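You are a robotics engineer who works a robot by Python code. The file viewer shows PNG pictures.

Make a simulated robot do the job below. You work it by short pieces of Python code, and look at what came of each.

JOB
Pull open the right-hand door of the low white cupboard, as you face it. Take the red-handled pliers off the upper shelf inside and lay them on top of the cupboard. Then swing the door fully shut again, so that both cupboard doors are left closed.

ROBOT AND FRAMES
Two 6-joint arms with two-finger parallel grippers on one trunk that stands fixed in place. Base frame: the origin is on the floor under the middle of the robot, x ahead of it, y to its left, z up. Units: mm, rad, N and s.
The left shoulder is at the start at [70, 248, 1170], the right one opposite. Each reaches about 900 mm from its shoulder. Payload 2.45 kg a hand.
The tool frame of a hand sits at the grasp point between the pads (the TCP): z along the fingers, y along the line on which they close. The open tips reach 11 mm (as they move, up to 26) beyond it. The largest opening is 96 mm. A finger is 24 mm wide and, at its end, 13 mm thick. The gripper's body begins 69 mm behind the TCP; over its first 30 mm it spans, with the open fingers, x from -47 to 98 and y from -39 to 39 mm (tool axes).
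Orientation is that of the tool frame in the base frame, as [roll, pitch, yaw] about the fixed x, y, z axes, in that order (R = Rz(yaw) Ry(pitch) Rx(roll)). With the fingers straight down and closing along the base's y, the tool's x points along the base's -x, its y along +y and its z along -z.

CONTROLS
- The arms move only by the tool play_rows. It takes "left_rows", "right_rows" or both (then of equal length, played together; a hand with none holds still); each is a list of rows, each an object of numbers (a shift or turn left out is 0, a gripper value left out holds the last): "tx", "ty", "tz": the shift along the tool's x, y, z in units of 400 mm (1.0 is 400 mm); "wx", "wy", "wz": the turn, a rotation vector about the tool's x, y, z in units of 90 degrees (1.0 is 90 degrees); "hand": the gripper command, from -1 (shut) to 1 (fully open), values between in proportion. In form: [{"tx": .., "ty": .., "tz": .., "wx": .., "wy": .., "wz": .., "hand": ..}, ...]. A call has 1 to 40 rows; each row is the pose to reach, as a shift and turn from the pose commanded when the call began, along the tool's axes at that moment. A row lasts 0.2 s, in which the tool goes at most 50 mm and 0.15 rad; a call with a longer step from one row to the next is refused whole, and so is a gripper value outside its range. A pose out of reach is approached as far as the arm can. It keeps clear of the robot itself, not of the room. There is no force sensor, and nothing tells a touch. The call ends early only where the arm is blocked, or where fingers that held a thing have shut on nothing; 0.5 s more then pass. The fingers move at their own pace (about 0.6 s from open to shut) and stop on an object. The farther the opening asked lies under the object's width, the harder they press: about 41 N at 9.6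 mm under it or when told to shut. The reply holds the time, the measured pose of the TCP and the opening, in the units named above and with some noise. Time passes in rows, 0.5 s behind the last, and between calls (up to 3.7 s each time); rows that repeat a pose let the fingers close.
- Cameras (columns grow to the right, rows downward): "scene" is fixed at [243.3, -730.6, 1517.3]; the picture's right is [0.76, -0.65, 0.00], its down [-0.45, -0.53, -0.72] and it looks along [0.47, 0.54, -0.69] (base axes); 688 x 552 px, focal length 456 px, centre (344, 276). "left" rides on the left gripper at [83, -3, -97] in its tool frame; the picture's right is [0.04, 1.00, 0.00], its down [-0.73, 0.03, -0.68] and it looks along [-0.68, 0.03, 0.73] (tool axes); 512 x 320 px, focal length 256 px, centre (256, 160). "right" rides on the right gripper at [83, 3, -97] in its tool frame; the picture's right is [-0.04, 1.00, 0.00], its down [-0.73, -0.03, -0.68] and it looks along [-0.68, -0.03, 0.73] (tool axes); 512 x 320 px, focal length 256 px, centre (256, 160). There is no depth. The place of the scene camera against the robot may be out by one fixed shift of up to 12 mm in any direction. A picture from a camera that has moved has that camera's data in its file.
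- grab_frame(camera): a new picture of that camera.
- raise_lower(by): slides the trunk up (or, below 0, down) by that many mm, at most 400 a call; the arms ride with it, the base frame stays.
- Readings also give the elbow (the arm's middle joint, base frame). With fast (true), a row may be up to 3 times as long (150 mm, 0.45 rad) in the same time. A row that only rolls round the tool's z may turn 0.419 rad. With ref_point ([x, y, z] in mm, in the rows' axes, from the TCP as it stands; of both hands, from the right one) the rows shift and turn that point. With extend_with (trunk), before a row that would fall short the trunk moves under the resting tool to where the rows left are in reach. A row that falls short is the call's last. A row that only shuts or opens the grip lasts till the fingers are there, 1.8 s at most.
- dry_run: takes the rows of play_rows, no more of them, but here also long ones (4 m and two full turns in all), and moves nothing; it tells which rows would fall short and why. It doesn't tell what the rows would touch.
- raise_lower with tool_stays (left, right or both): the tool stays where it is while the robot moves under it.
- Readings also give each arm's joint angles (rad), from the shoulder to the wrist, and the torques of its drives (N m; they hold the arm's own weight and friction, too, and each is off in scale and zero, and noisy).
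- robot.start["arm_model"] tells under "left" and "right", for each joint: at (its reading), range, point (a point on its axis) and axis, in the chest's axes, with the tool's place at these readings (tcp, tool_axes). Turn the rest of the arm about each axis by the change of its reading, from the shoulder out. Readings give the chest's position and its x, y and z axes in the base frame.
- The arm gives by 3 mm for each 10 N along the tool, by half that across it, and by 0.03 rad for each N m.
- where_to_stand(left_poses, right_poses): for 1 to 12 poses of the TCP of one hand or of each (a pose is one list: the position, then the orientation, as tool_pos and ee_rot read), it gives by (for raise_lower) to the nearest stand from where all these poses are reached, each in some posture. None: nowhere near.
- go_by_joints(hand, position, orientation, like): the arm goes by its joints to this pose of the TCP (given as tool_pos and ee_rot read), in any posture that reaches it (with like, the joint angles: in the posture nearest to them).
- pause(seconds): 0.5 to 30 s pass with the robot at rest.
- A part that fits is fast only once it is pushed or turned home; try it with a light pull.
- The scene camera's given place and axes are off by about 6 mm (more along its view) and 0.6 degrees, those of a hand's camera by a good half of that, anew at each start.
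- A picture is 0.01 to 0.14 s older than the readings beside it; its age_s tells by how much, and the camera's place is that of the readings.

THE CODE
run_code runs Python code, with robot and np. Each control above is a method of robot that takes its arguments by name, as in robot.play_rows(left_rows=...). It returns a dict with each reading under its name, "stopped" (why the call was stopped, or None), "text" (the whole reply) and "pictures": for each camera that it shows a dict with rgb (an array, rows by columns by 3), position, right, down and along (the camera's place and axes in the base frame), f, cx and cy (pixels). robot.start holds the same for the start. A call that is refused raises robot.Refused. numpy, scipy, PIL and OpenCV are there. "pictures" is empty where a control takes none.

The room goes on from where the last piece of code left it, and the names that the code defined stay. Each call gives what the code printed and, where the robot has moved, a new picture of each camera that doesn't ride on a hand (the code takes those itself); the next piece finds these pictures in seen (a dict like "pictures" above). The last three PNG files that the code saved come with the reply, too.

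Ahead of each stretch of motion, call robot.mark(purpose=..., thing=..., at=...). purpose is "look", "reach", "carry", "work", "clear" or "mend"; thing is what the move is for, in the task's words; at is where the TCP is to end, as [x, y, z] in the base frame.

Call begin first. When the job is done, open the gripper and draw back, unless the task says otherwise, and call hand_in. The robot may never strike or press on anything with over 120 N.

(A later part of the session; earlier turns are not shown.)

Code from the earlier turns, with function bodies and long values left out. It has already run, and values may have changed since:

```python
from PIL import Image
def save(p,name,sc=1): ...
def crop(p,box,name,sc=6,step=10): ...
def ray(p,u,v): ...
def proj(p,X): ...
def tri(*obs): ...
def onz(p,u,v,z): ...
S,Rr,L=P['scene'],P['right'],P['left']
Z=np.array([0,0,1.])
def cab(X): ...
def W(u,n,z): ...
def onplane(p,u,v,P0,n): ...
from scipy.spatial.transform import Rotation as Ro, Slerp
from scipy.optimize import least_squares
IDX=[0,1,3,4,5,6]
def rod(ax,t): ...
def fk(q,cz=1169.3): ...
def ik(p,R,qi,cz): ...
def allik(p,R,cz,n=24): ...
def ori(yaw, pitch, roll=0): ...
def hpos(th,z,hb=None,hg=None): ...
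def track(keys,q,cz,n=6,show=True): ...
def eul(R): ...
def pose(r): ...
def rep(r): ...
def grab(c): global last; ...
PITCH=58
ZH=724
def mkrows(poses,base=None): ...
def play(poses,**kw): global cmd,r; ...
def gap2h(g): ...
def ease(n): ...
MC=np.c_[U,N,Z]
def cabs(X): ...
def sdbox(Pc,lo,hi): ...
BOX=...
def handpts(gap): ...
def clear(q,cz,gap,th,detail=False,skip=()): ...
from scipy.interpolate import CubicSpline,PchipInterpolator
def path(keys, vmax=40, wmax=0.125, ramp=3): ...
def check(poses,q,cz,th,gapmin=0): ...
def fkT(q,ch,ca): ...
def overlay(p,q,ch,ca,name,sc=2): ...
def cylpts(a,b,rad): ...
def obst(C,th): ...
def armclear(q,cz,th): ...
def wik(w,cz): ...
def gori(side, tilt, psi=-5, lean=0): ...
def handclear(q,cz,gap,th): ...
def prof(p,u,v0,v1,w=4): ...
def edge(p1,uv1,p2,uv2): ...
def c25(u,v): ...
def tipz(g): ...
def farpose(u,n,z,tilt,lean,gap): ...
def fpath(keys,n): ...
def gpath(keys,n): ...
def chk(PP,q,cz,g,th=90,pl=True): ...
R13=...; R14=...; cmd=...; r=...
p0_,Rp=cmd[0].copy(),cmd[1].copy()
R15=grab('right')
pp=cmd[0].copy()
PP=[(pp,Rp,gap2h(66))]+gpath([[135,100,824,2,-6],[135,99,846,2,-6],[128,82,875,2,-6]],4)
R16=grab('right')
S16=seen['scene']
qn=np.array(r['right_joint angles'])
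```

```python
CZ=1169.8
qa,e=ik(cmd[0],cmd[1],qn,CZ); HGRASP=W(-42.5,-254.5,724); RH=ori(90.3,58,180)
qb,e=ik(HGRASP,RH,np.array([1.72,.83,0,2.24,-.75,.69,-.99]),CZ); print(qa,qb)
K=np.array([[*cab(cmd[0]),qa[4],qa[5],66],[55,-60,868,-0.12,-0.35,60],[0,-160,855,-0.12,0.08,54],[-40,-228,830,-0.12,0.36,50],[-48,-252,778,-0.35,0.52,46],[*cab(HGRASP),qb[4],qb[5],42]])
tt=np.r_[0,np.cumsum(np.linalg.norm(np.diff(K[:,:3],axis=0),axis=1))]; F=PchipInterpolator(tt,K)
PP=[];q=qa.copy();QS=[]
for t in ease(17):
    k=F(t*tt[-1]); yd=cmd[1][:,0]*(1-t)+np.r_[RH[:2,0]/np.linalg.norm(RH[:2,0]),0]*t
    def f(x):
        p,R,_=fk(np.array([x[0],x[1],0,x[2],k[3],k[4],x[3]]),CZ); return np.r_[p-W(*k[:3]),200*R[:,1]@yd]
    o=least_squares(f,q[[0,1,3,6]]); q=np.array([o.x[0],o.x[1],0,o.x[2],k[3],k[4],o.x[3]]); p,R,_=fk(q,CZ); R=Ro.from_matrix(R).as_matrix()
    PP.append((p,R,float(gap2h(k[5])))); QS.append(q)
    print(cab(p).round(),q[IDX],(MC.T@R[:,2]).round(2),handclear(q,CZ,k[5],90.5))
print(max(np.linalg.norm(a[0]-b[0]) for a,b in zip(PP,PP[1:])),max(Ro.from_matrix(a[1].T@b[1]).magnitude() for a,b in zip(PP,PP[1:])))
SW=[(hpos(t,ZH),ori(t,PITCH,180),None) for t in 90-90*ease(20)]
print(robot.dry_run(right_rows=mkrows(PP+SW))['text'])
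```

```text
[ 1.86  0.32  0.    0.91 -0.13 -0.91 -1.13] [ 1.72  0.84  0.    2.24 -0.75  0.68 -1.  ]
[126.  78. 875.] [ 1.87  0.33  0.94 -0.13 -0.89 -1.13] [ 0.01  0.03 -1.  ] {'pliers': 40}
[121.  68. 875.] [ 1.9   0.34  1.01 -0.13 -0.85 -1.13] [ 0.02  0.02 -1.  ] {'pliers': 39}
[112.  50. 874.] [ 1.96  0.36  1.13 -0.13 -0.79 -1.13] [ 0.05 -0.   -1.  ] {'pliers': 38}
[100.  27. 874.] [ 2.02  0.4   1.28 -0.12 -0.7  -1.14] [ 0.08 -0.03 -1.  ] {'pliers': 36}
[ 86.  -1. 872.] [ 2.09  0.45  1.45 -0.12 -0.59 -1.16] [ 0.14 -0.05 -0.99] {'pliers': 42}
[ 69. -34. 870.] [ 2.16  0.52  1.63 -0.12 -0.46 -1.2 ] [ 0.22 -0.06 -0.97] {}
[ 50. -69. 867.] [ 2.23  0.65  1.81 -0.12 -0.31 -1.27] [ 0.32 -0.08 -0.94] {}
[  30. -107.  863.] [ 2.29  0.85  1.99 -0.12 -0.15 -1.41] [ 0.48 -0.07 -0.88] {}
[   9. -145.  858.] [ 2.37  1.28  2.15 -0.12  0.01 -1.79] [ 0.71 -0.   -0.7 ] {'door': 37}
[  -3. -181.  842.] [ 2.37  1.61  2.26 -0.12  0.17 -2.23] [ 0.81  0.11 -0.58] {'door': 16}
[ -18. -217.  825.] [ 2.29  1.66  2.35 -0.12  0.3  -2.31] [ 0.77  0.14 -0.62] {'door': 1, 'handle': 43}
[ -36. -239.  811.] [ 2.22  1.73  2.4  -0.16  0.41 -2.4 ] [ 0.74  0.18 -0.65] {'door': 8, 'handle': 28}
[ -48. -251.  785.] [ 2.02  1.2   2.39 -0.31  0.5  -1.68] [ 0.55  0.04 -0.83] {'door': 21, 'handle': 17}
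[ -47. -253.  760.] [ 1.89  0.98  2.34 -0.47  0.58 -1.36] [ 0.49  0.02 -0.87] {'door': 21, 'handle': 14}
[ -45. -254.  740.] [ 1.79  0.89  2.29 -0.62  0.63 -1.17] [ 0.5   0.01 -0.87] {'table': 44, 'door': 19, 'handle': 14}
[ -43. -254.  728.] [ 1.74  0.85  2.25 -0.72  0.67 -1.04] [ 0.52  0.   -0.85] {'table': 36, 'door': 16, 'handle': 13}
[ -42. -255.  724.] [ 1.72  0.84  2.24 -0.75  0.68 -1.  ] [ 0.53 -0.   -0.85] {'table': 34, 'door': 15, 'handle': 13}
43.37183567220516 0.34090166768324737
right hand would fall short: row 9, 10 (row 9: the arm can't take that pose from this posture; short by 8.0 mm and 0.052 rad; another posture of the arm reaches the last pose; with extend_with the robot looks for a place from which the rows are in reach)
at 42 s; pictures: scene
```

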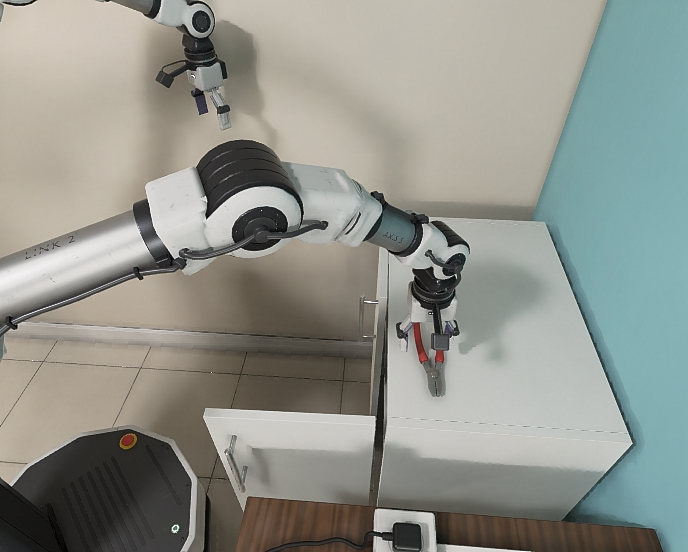

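```python
def plan(K,vmax=42,wmax=.12,jmax=.3):
    K=np.array(K,float);tt=np.r_[0,np.cumsum(np.linalg.norm(np.diff(K[:,:3],axis=0),axis=1))]; F=PchipInterpolator(tt,K)
    q=qa.copy();Q=[];G=[]
    for t in np.linspace(0,1,120):
        k=F(t*tt[-1]); yd=cmd[1][:,0]*(1-t)+np.r_[RH[:2,0]/np.linalg.norm(RH[:2,0]),0]*t
        def f(x):
            p,R,_=fk(np.array([x[0],x[1],0,x[2],k[3],k[4],x[3]]),CZ); return np.r_[p-W(*k[:3]),200*R[:,1]@yd]
        o=least_squares(f,q[[0,1,3,6]]); q=np.array([o.x[0],o.x[1],0,o.x[2],k[3],k[4],o.x[3]]); Q.append(q);G.append(k[5])
    Q=np.array(Q); FK=[fk(q,CZ) for q in Q]; Pp=np.array([a[0] for a in FK]); Rs=Ro.from_matrix([a[1] for a in FK])
    c=np.r_[0,np.cumsum(np.max([np.linalg.norm(np.diff(Pp,axis=0),axis=1)/vmax,(Rs[:-1].inv()*Rs[1:]).magnitude()/wmax,np.abs(np.diff(Q,axis=0)).max(1)/jmax],axis=0))]
    n=1
    while True:
        v=np.array([min(1,(i+1)/2.5,(n-i)/3.5) for i in range(n)])
        if v.sum()>=c[-1]: break
        n+=1
    out=[]
    for x in np.cumsum(v)/v.sum()*c[-1]:
        q=np.array([np.interp(x,c,Q[:,j]) for j in range(7)]); g=np.interp(x,c,G); p,R,_=fk(q,CZ); R=Ro.from_matrix(R).as_matrix(); out.append((p,R,float(gap2h(g))))
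        print(cab(p).round(),q[IDX],(MC.T@R[:,2]).round(2),handclear(q,CZ,g,90.5))
    return out
PP=plan([[*cab(cmd[0]),qa[4],qa[5],66],[80,-60,870,0.15,-0.42,60],[35,-165,858,0.45,0.03,54],[-15,-218,846,0.55,0.36,50],[-44,-243,812,0.40,0.50,48],[-48,-253,765,-0.2,0.56,46],[*cab(HGRASP),qb[4],qb[5],42]])
print(robot.dry_run(right_rows=mkrows(PP+SW))['text'])
```

```text
[124.  67. 875.] [ 1.9   0.34  1.01 -0.11 -0.86 -1.14] [ 0.03  0.01 -1.  ] {'pliers': 39}
[114.  37. 874.] [ 1.98  0.38  1.19 -0.05 -0.76 -1.19] [ 0.1  -0.04 -0.99] {'pliers': 36}
[102.  -1. 873.] [ 2.06  0.44  1.4   0.02 -0.64 -1.27] [ 0.19 -0.09 -0.98] {'pliers': 41}
[ 88. -38. 871.] [ 2.13  0.51  1.59  0.1  -0.5  -1.38] [ 0.28 -0.12 -0.95] {}
[ 75. -75. 869.] [ 2.19  0.59  1.77  0.19 -0.36 -1.51] [ 0.37 -0.12 -0.92] {}
[  61. -111.  865.] [ 2.24  0.67  1.93  0.3  -0.22 -1.67] [ 0.43 -0.12 -0.9 ] {}
[  45. -147.  861.] [ 2.27  0.74  2.09  0.41 -0.06 -1.84] [ 0.45 -0.09 -0.89] {}
[  24. -180.  856.] [ 2.29  0.82  2.23  0.48  0.12 -1.98] [ 0.43 -0.06 -0.9 ] {'door': 35}
[  -3. -207.  850.] [ 2.32  1.    2.35  0.54  0.29 -2.18] [ 0.45 -0.03 -0.89] {'door': 29}
[ -15. -219.  845.] [ 2.32  1.08  2.39  0.55  0.36 -2.24] [ 0.45 -0.02 -0.89] {'door': 25}
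[ -35. -235.  828.] [ 2.25  1.04  2.43  0.49  0.46 -2.16] [ 0.36 -0.01 -0.93] {'door': 18}
[ -42. -240.  818.] [ 2.19  0.9   2.43  0.44  0.48 -2.01] [ 0.27  0.   -0.96] {'door': 20, 'handle': 43}
[ -46. -247.  801.] [ 2.09  0.77  2.43  0.29  0.52 -1.78] [ 0.21  0.01 -0.98] {'door': 23, 'handle': 28}
[ -48. -251.  780.] [ 2.    0.86  2.4   0.01  0.54 -1.63] [ 0.31  0.01 -0.95] {'door': 23, 'handle': 16}
[ -48. -253.  760.] [ 1.91  0.88  2.36 -0.27  0.57 -1.42] [ 0.39  0.01 -0.92] {'door': 23, 'handle': 14}
[ -46. -254.  742.] [ 1.81  0.86  2.31 -0.51  0.62 -1.22] [ 0.46  0.01 -0.89] {'door': 20, 'handle': 14}
[ -44. -254.  730.] [ 1.75  0.85  2.26 -0.67  0.66 -1.08] [ 0.5   0.   -0.86] {'table': 39, 'door': 17, 'handle': 14}
[ -43. -255.  724.] [ 1.72  0.84  2.24 -0.75  0.68 -1.  ] [ 0.53 -0.   -0.85] {'table': 34, 'door': 15, 'handle': 13}
right hand would fall short: row 8, 9, 10, 11, 12, 13, 14, 15, 16, 17, 18, 19, 20, 21, 22, 23, 24, 25, 26, 27, 28, 29, 30, 31 (row 8: the arm can't take that pose from this posture; short by 33.0 mm and 0.035 rad; another posture of the arm reaches the last pose; with extend_with the robot looks for a place from which the rows are in reach)
at 42 s; pictures: scene
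```

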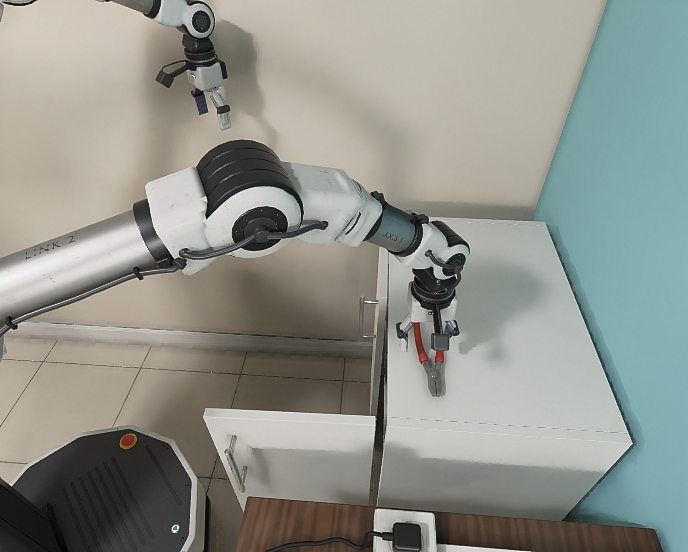

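```python
def jl(qs,qe,g=66):
    m=99;zs=[]
    for t in np.linspace(0,1,25):
        q=qs+(qe-qs)*t; m=min(m,min(handclear(q,CZ,g,90.5).values(),default=45)); zs.append(fk(q,CZ)[0][2])
    return m,round(min(zs))
TG=[]
for tgt,pit in (([-46,-240,820],85),([-46,-235,850],90),([-46,-220,870],90),([-46,-210,890],90),([-46,-215,860],82),([-46,-245,812],76)):
    pe=W(*tgt);Re=ori(90,pit,180); qe,e=ik(pe,Re,np.array([2.2,.7,0,2.4,.7,.5,-2]),CZ); TG.append((pe,Re,qe)); print(tgt,pit,qe[IDX],round(e,1),jl(qa,qe))
for mid,pit in (([60,-60,885],85),([40,-100,885],85),([25,-120,880],88)):
    qm,e=ik(W(*mid),ori(93,pit,180),qa,CZ); print(mid,qm[IDX],[jl(qm,t[2],50) for t in TG])
```

```text
[-46, -240, 820] 85 [ 2.17  0.67  2.41  0.65  0.46 -1.97] 0.0 (-13, 796)
[-46, -235, 850] 90 [ 2.27  0.61  2.42  1.01  0.45 -2.24] 0.0 (8, 828)
[-46, -220, 870] 90 [ 2.36  0.66  2.4   1.25  0.48 -2.51] 0.0 (24, 854)
[-46, -210, 890] 90 [ 2.44  0.71  2.39  1.42  0.52 -2.69] 0.0 (36, 871)
[-46, -215, 860] 82 [ 2.38  0.87  2.41  1.07  0.51 -2.5 ] 0.0 (20, 848)
[-46, -245, 812] 76 [ 2.15  0.86  2.44  0.4   0.5  -1.92] 0.0 (-16, 784)
[60, -60, 885] [ 2.23  0.46  1.76 -0.48 -0.43 -0.78] [(2, 820), (28, 849), (45, 869), (45, 885), (41, 860), (-3, 812)]
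[40, -100, 885] [ 2.29  0.5   1.94 -0.75 -0.35 -0.51] [(6, 820), (31, 850), (45, 870), (45, 885), (43, 860), (1, 812)]
[25, -120, 880] [ 2.3   0.49  2.01 -0.94 -0.36 -0.31] [(7, 820), (32, 850), (45, 870), (45, 880), (44, 860), (2, 812)]
at 42 s; pictures: none, as the robot has not moved
```

```python
pe=W(-46,-220,873);Re=ori(90,86,180); qe,e=ik(pe,Re,np.array([2.3,.7,0,2.4,1.1,.5,-2.4]),CZ); m=jl(qa,qe); print(qe,e,m,jl(qn,qe))
PD=path([[-46,-220,873,90,86,180,66],[-47,-241,820,90,77,180,56],[-47,-252,770,90,66,180,48],[-42.5,-254.5,724,90.3,58,180,42]],vmax=24,ramp=2)
chk(PD,qe,CZ,48,90.5,False)
if m[0]>=20:
    robot.mark(purpose='reach',thing='handle of the right-hand cupboard door',at=HGRASP.tolist())
    r=robot.go_by_joints(hand='right',position=pe.tolist(),orientation=eul(Re),like=qe.tolist()); rep(r)
    cmd=(pe.copy(),Re.copy()); R17=grab('right'); save(R17,'a.png',2); print('expected handle top',2*proj(R17,W(-43,-255,752)))
    print(robot.dry_run(right_rows=mkrows(PD+SW))['text'])
```

```text
[ 2.39  0.77  0.    2.42  1.19  0.51 -2.52] 3.460859603455517e-13 (27, 859) (30, 860)
[ -46. -224.  865.] e0 [ 2.37  0.79  2.43  1.09  0.5  -2.44] dq0.09 (183, 'flange-door') {} 
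[ -47. -230.  850.] e0 [ 2.31  0.82  2.44  0.9   0.5  -2.3 ] dq0.19 (170, 'flange-door') {'door': 43} 
[ -47. -238.  831.] e0 [ 2.24  0.86  2.44  0.66  0.5  -2.12] dq0.25 (153, 'flange-door') {'door': 30} 
[ -47. -244.  811.] e0 [ 2.15  0.9   2.43  0.39  0.5  -1.94] dq0.26 (135, 'flange-door') {'door': 24, 'handle': 37} 
[ -47. -249.  790.] e0 [ 2.06  0.93  2.41  0.1   0.5  -1.74] dq0.30 (119, 'flange-door') {'door': 23, 'handle': 21} 
[ -47. -252.  770.] e0 [ 1.96  0.94  2.37 -0.22  0.53 -1.5 ] dq0.31 (104, 'flange-door') {'door': 22, 'handle': 15} 
[ -46. -254.  749.] e0 [ 1.85  0.91  2.32 -0.5   0.58 -1.25] dq0.29 (90, 'flange-door') {'door': 20, 'handle': 16} 
[ -44. -254.  732.] e0 [ 1.76  0.86  2.27 -0.68  0.65 -1.07] dq0.18 (76, 'flange-table') {'table': 39, 'door': 17, 'handle': 16} 
[ -43. -254.  724.] e0 [ 1.72  0.84  2.24 -0.75  0.68 -1.  ] dq0.07 (67, 'flange-table') {'table': 34, 'door': 16, 'handle': 16} 
t 45.0 stopped None tcp [ 349.4 -352.6  874.8] cab [ -45.81 -219.04  874.8 ] gap 66.3 q [2.412, 0.803, 0.0, 2.438, 1.175, 0.538, -2.517] tq [12.07, -9.55, -0.05, 0.01, 0.0, -0.03, -0.1] chest [4.0, -0.9, 1169.8]
expected handle top [597.4   95.68]
every row is in reach
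at 45 s; pictures: scene, a.png
```

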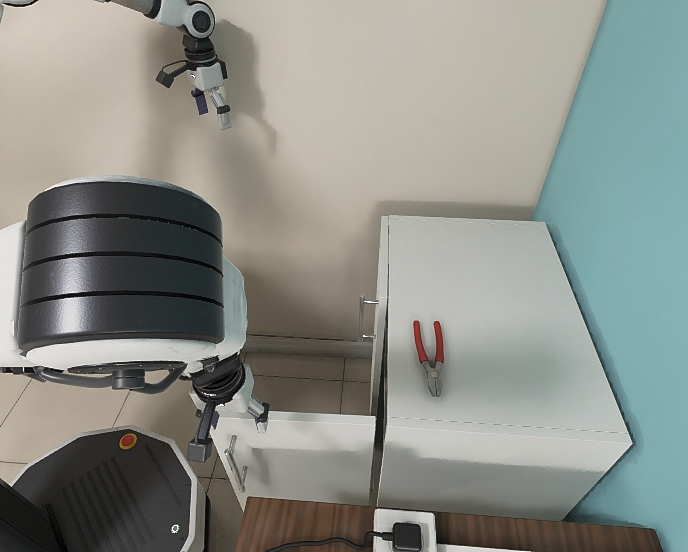

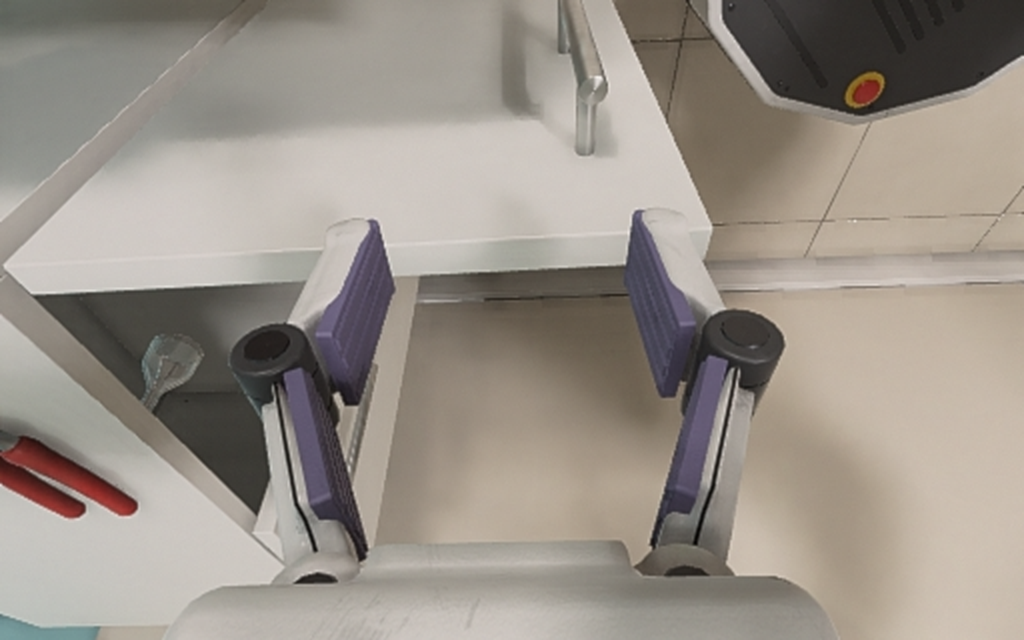

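```python
robot.mark(purpose='reach',thing='handle of the right-hand cupboard door',at=HGRASP.tolist())
play(PD+[(PD[-1][0],PD[-1][1],-1.0)]); R18=grab('right'); save(R18,'a.png',2)
```

```text
t 47.9 stopped None tcp [ 326.5 -324.9  724.9] cab [ -42.33 -254.81  724.9 ] gap 11.7 q [1.723, 0.859, 0.0, 2.257, -0.744, 0.695, -1.035] tq [9.99, -3.46, -0.25, 5.28, -0.66, -0.52, -0.07] chest [4.5, -1.4, 1169.8]
  dev cab [ 0.17 -0.31  0.9 ] rot [0.004, -0.002, 0.003]
at 48 s; pictures: scene, a.png
```

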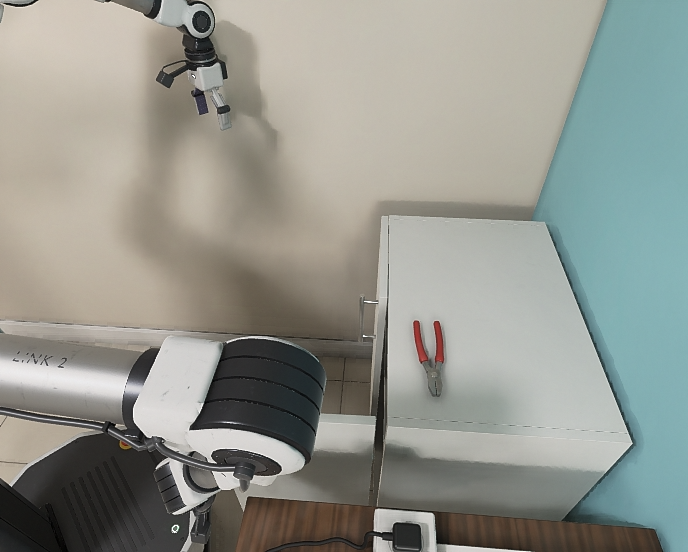

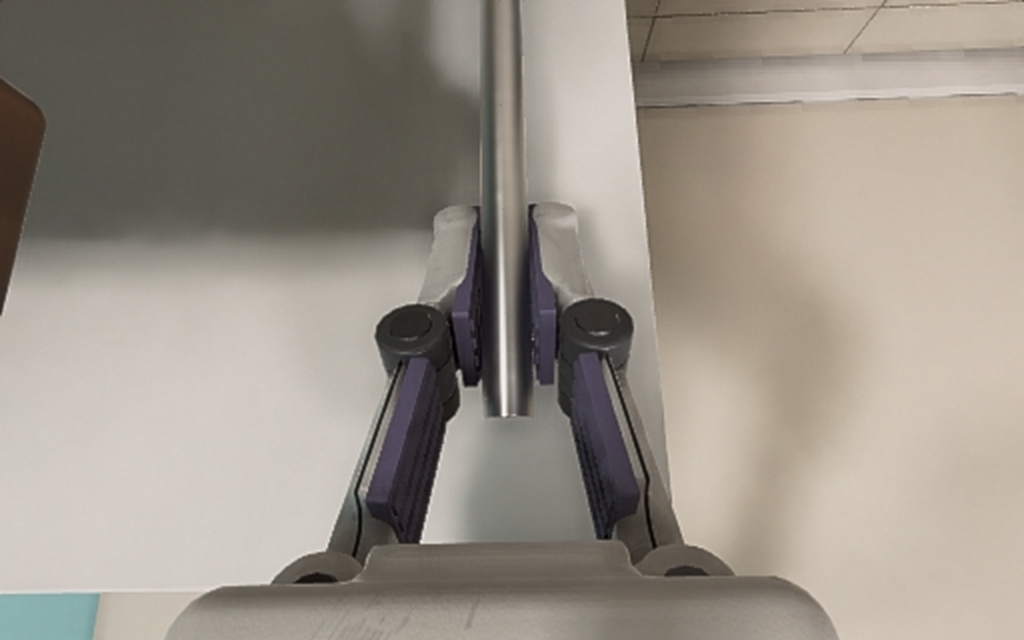

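```python
SW=[(hpos(t,ZH),ori(max(t,0),PITCH,180),None) for t in 90.3-90.8*ease(20)]
robot.mark(purpose='work',thing='right-hand door of the cupboard (swing shut)',at=SW[-1][0].tolist())
play(SW); R19=grab('right'); save(R19,'a.png',2)
S19=grab('scene'); crop(S19,(330,270,420,450),'b.png',6)
```

```text
t 52.3 stopped None tcp [ 686.1 -271.1  725.1] cab [249.43 -37.82 725.1 ] gap 11.7 q [1.656, -0.108, 0.0, 1.21, 1.733, 0.424, -0.927] tq [25.77, -5.76, 0.35, -7.13, -0.64, -1.6, -0.06] chest [4.0, -0.4, 1169.8]
  dev cab [ 0.11 -0.52  1.1 ] rot [0.006, 0.003, 0.009]
at 52 s; pictures: scene, a.png, b.png
```

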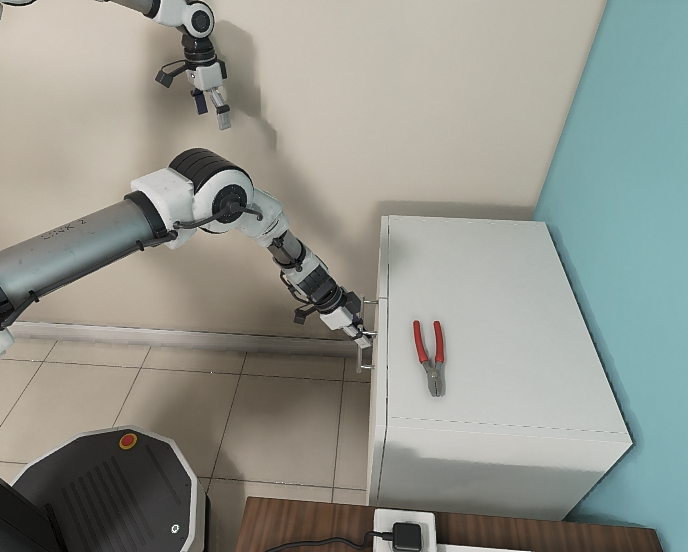

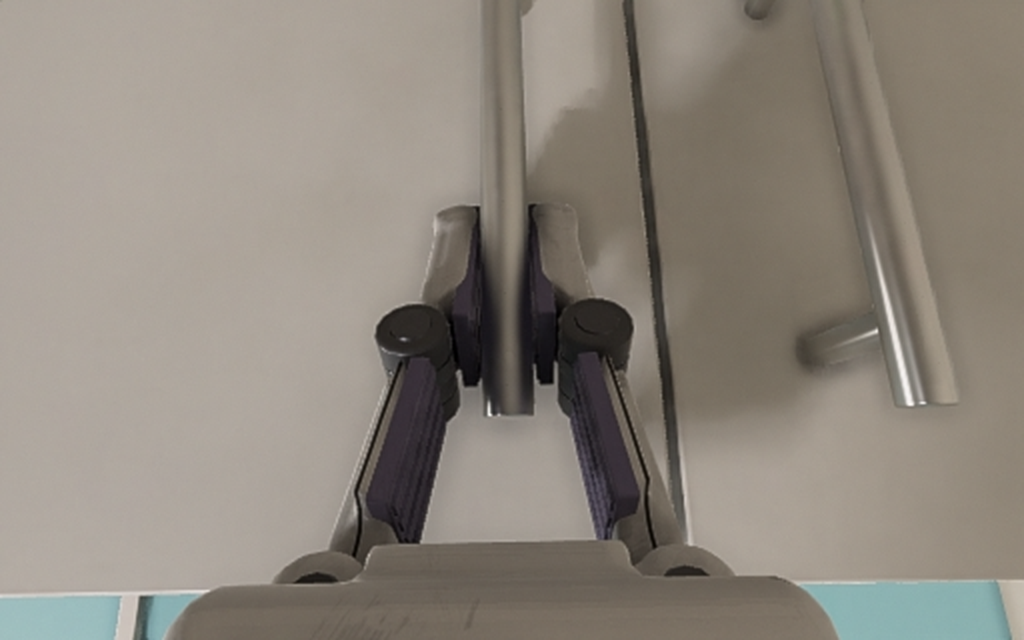

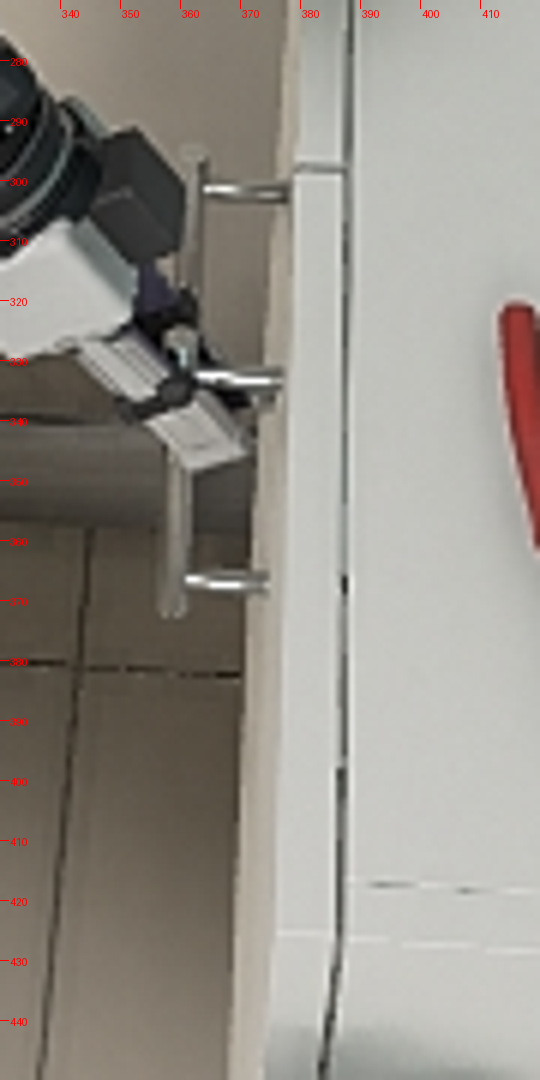

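```python
p0_,Rp=cmd[0].copy(),cmd[1].copy(); end=W(245,-125,815)
PP=[(p0_,Rp,gap2h(44))]+[(p0_+(end-p0_)*t,Rp,gap2h(44+52*t)) for t in ease(6)]
robot.mark(purpose='clear',thing='handle of the right-hand cupboard door',at=end.tolist())
play(PP); R20=grab('right'); save(R20,'a.png',2)
S20=grab('scene')
box=(340,200,470,450)
im=np.hstack([np.asarray(p['rgb'])[box[1]:box[3],box[0]:box[2]] for p in (S,S20)]).astype(np.uint8)
Image.fromarray(im).resize((im.shape[1]*4,im.shape[0]*4),Image.BICUBIC).save('b.png')
```

```text
t 55.2 stopped None tcp [ 621.  -212.2  816. ] cab [ 245.27 -125.51  816.  ] gap 96.2 q [1.967, -0.302, 0.0, 1.651, 1.613, 0.375, -0.595] tq [21.41, 1.91, -0.2, -3.91, -0.17, 0.73, -0.02] chest [5.1, 0.4, 1169.6]
  dev cab [ 0.27 -0.51  1.  ] rot [0.004, -0.002, -0.006]
at 55 s; pictures: scene, a.png, b.png
```

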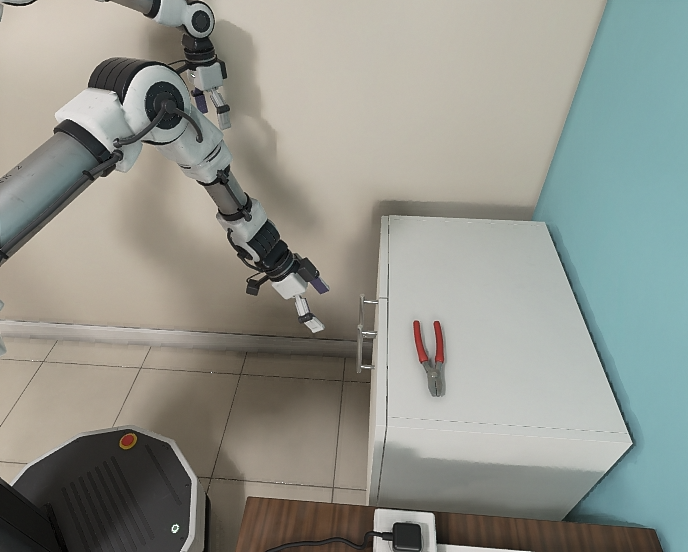

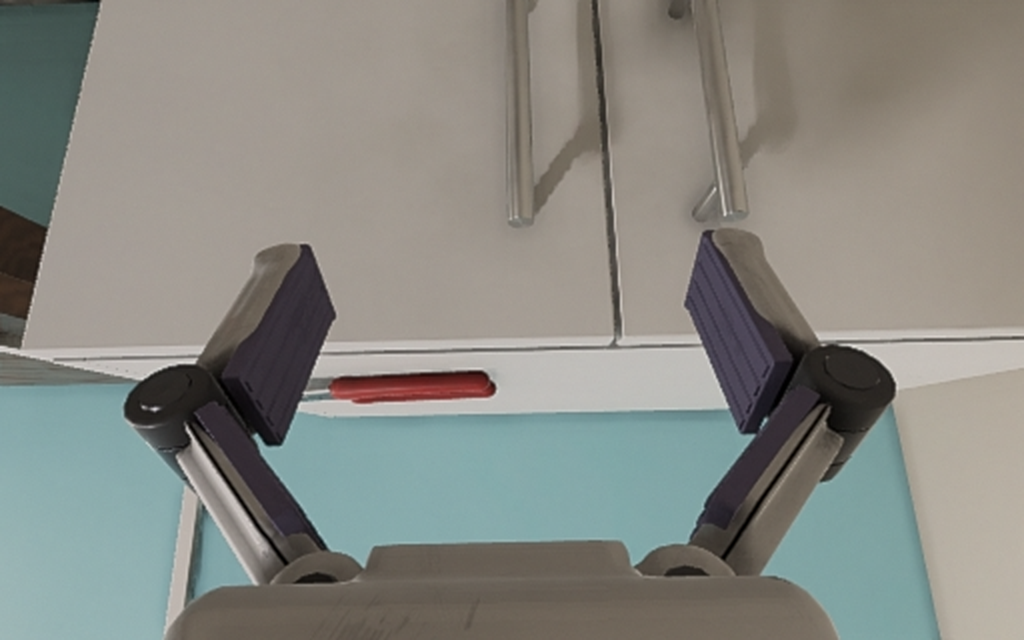

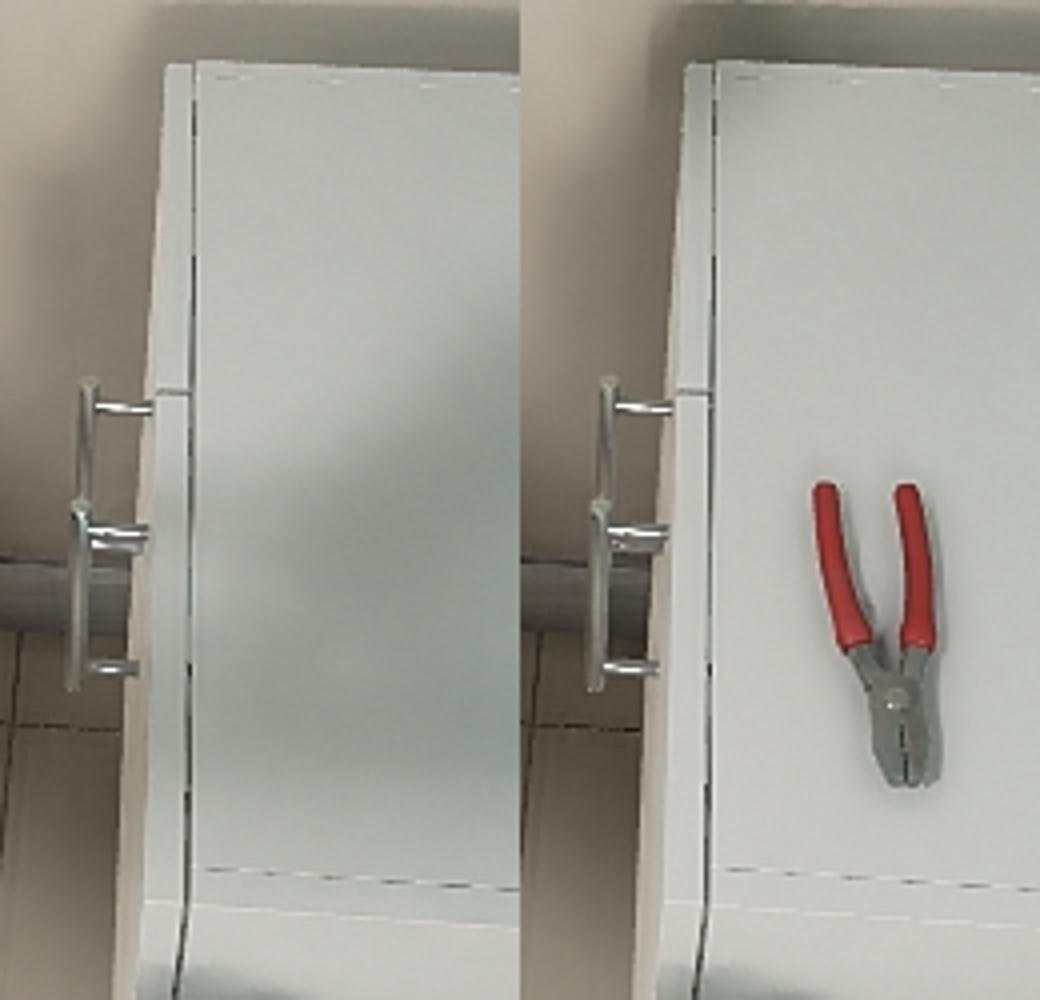

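Request:
hand_in()

```text
Handed in.
```

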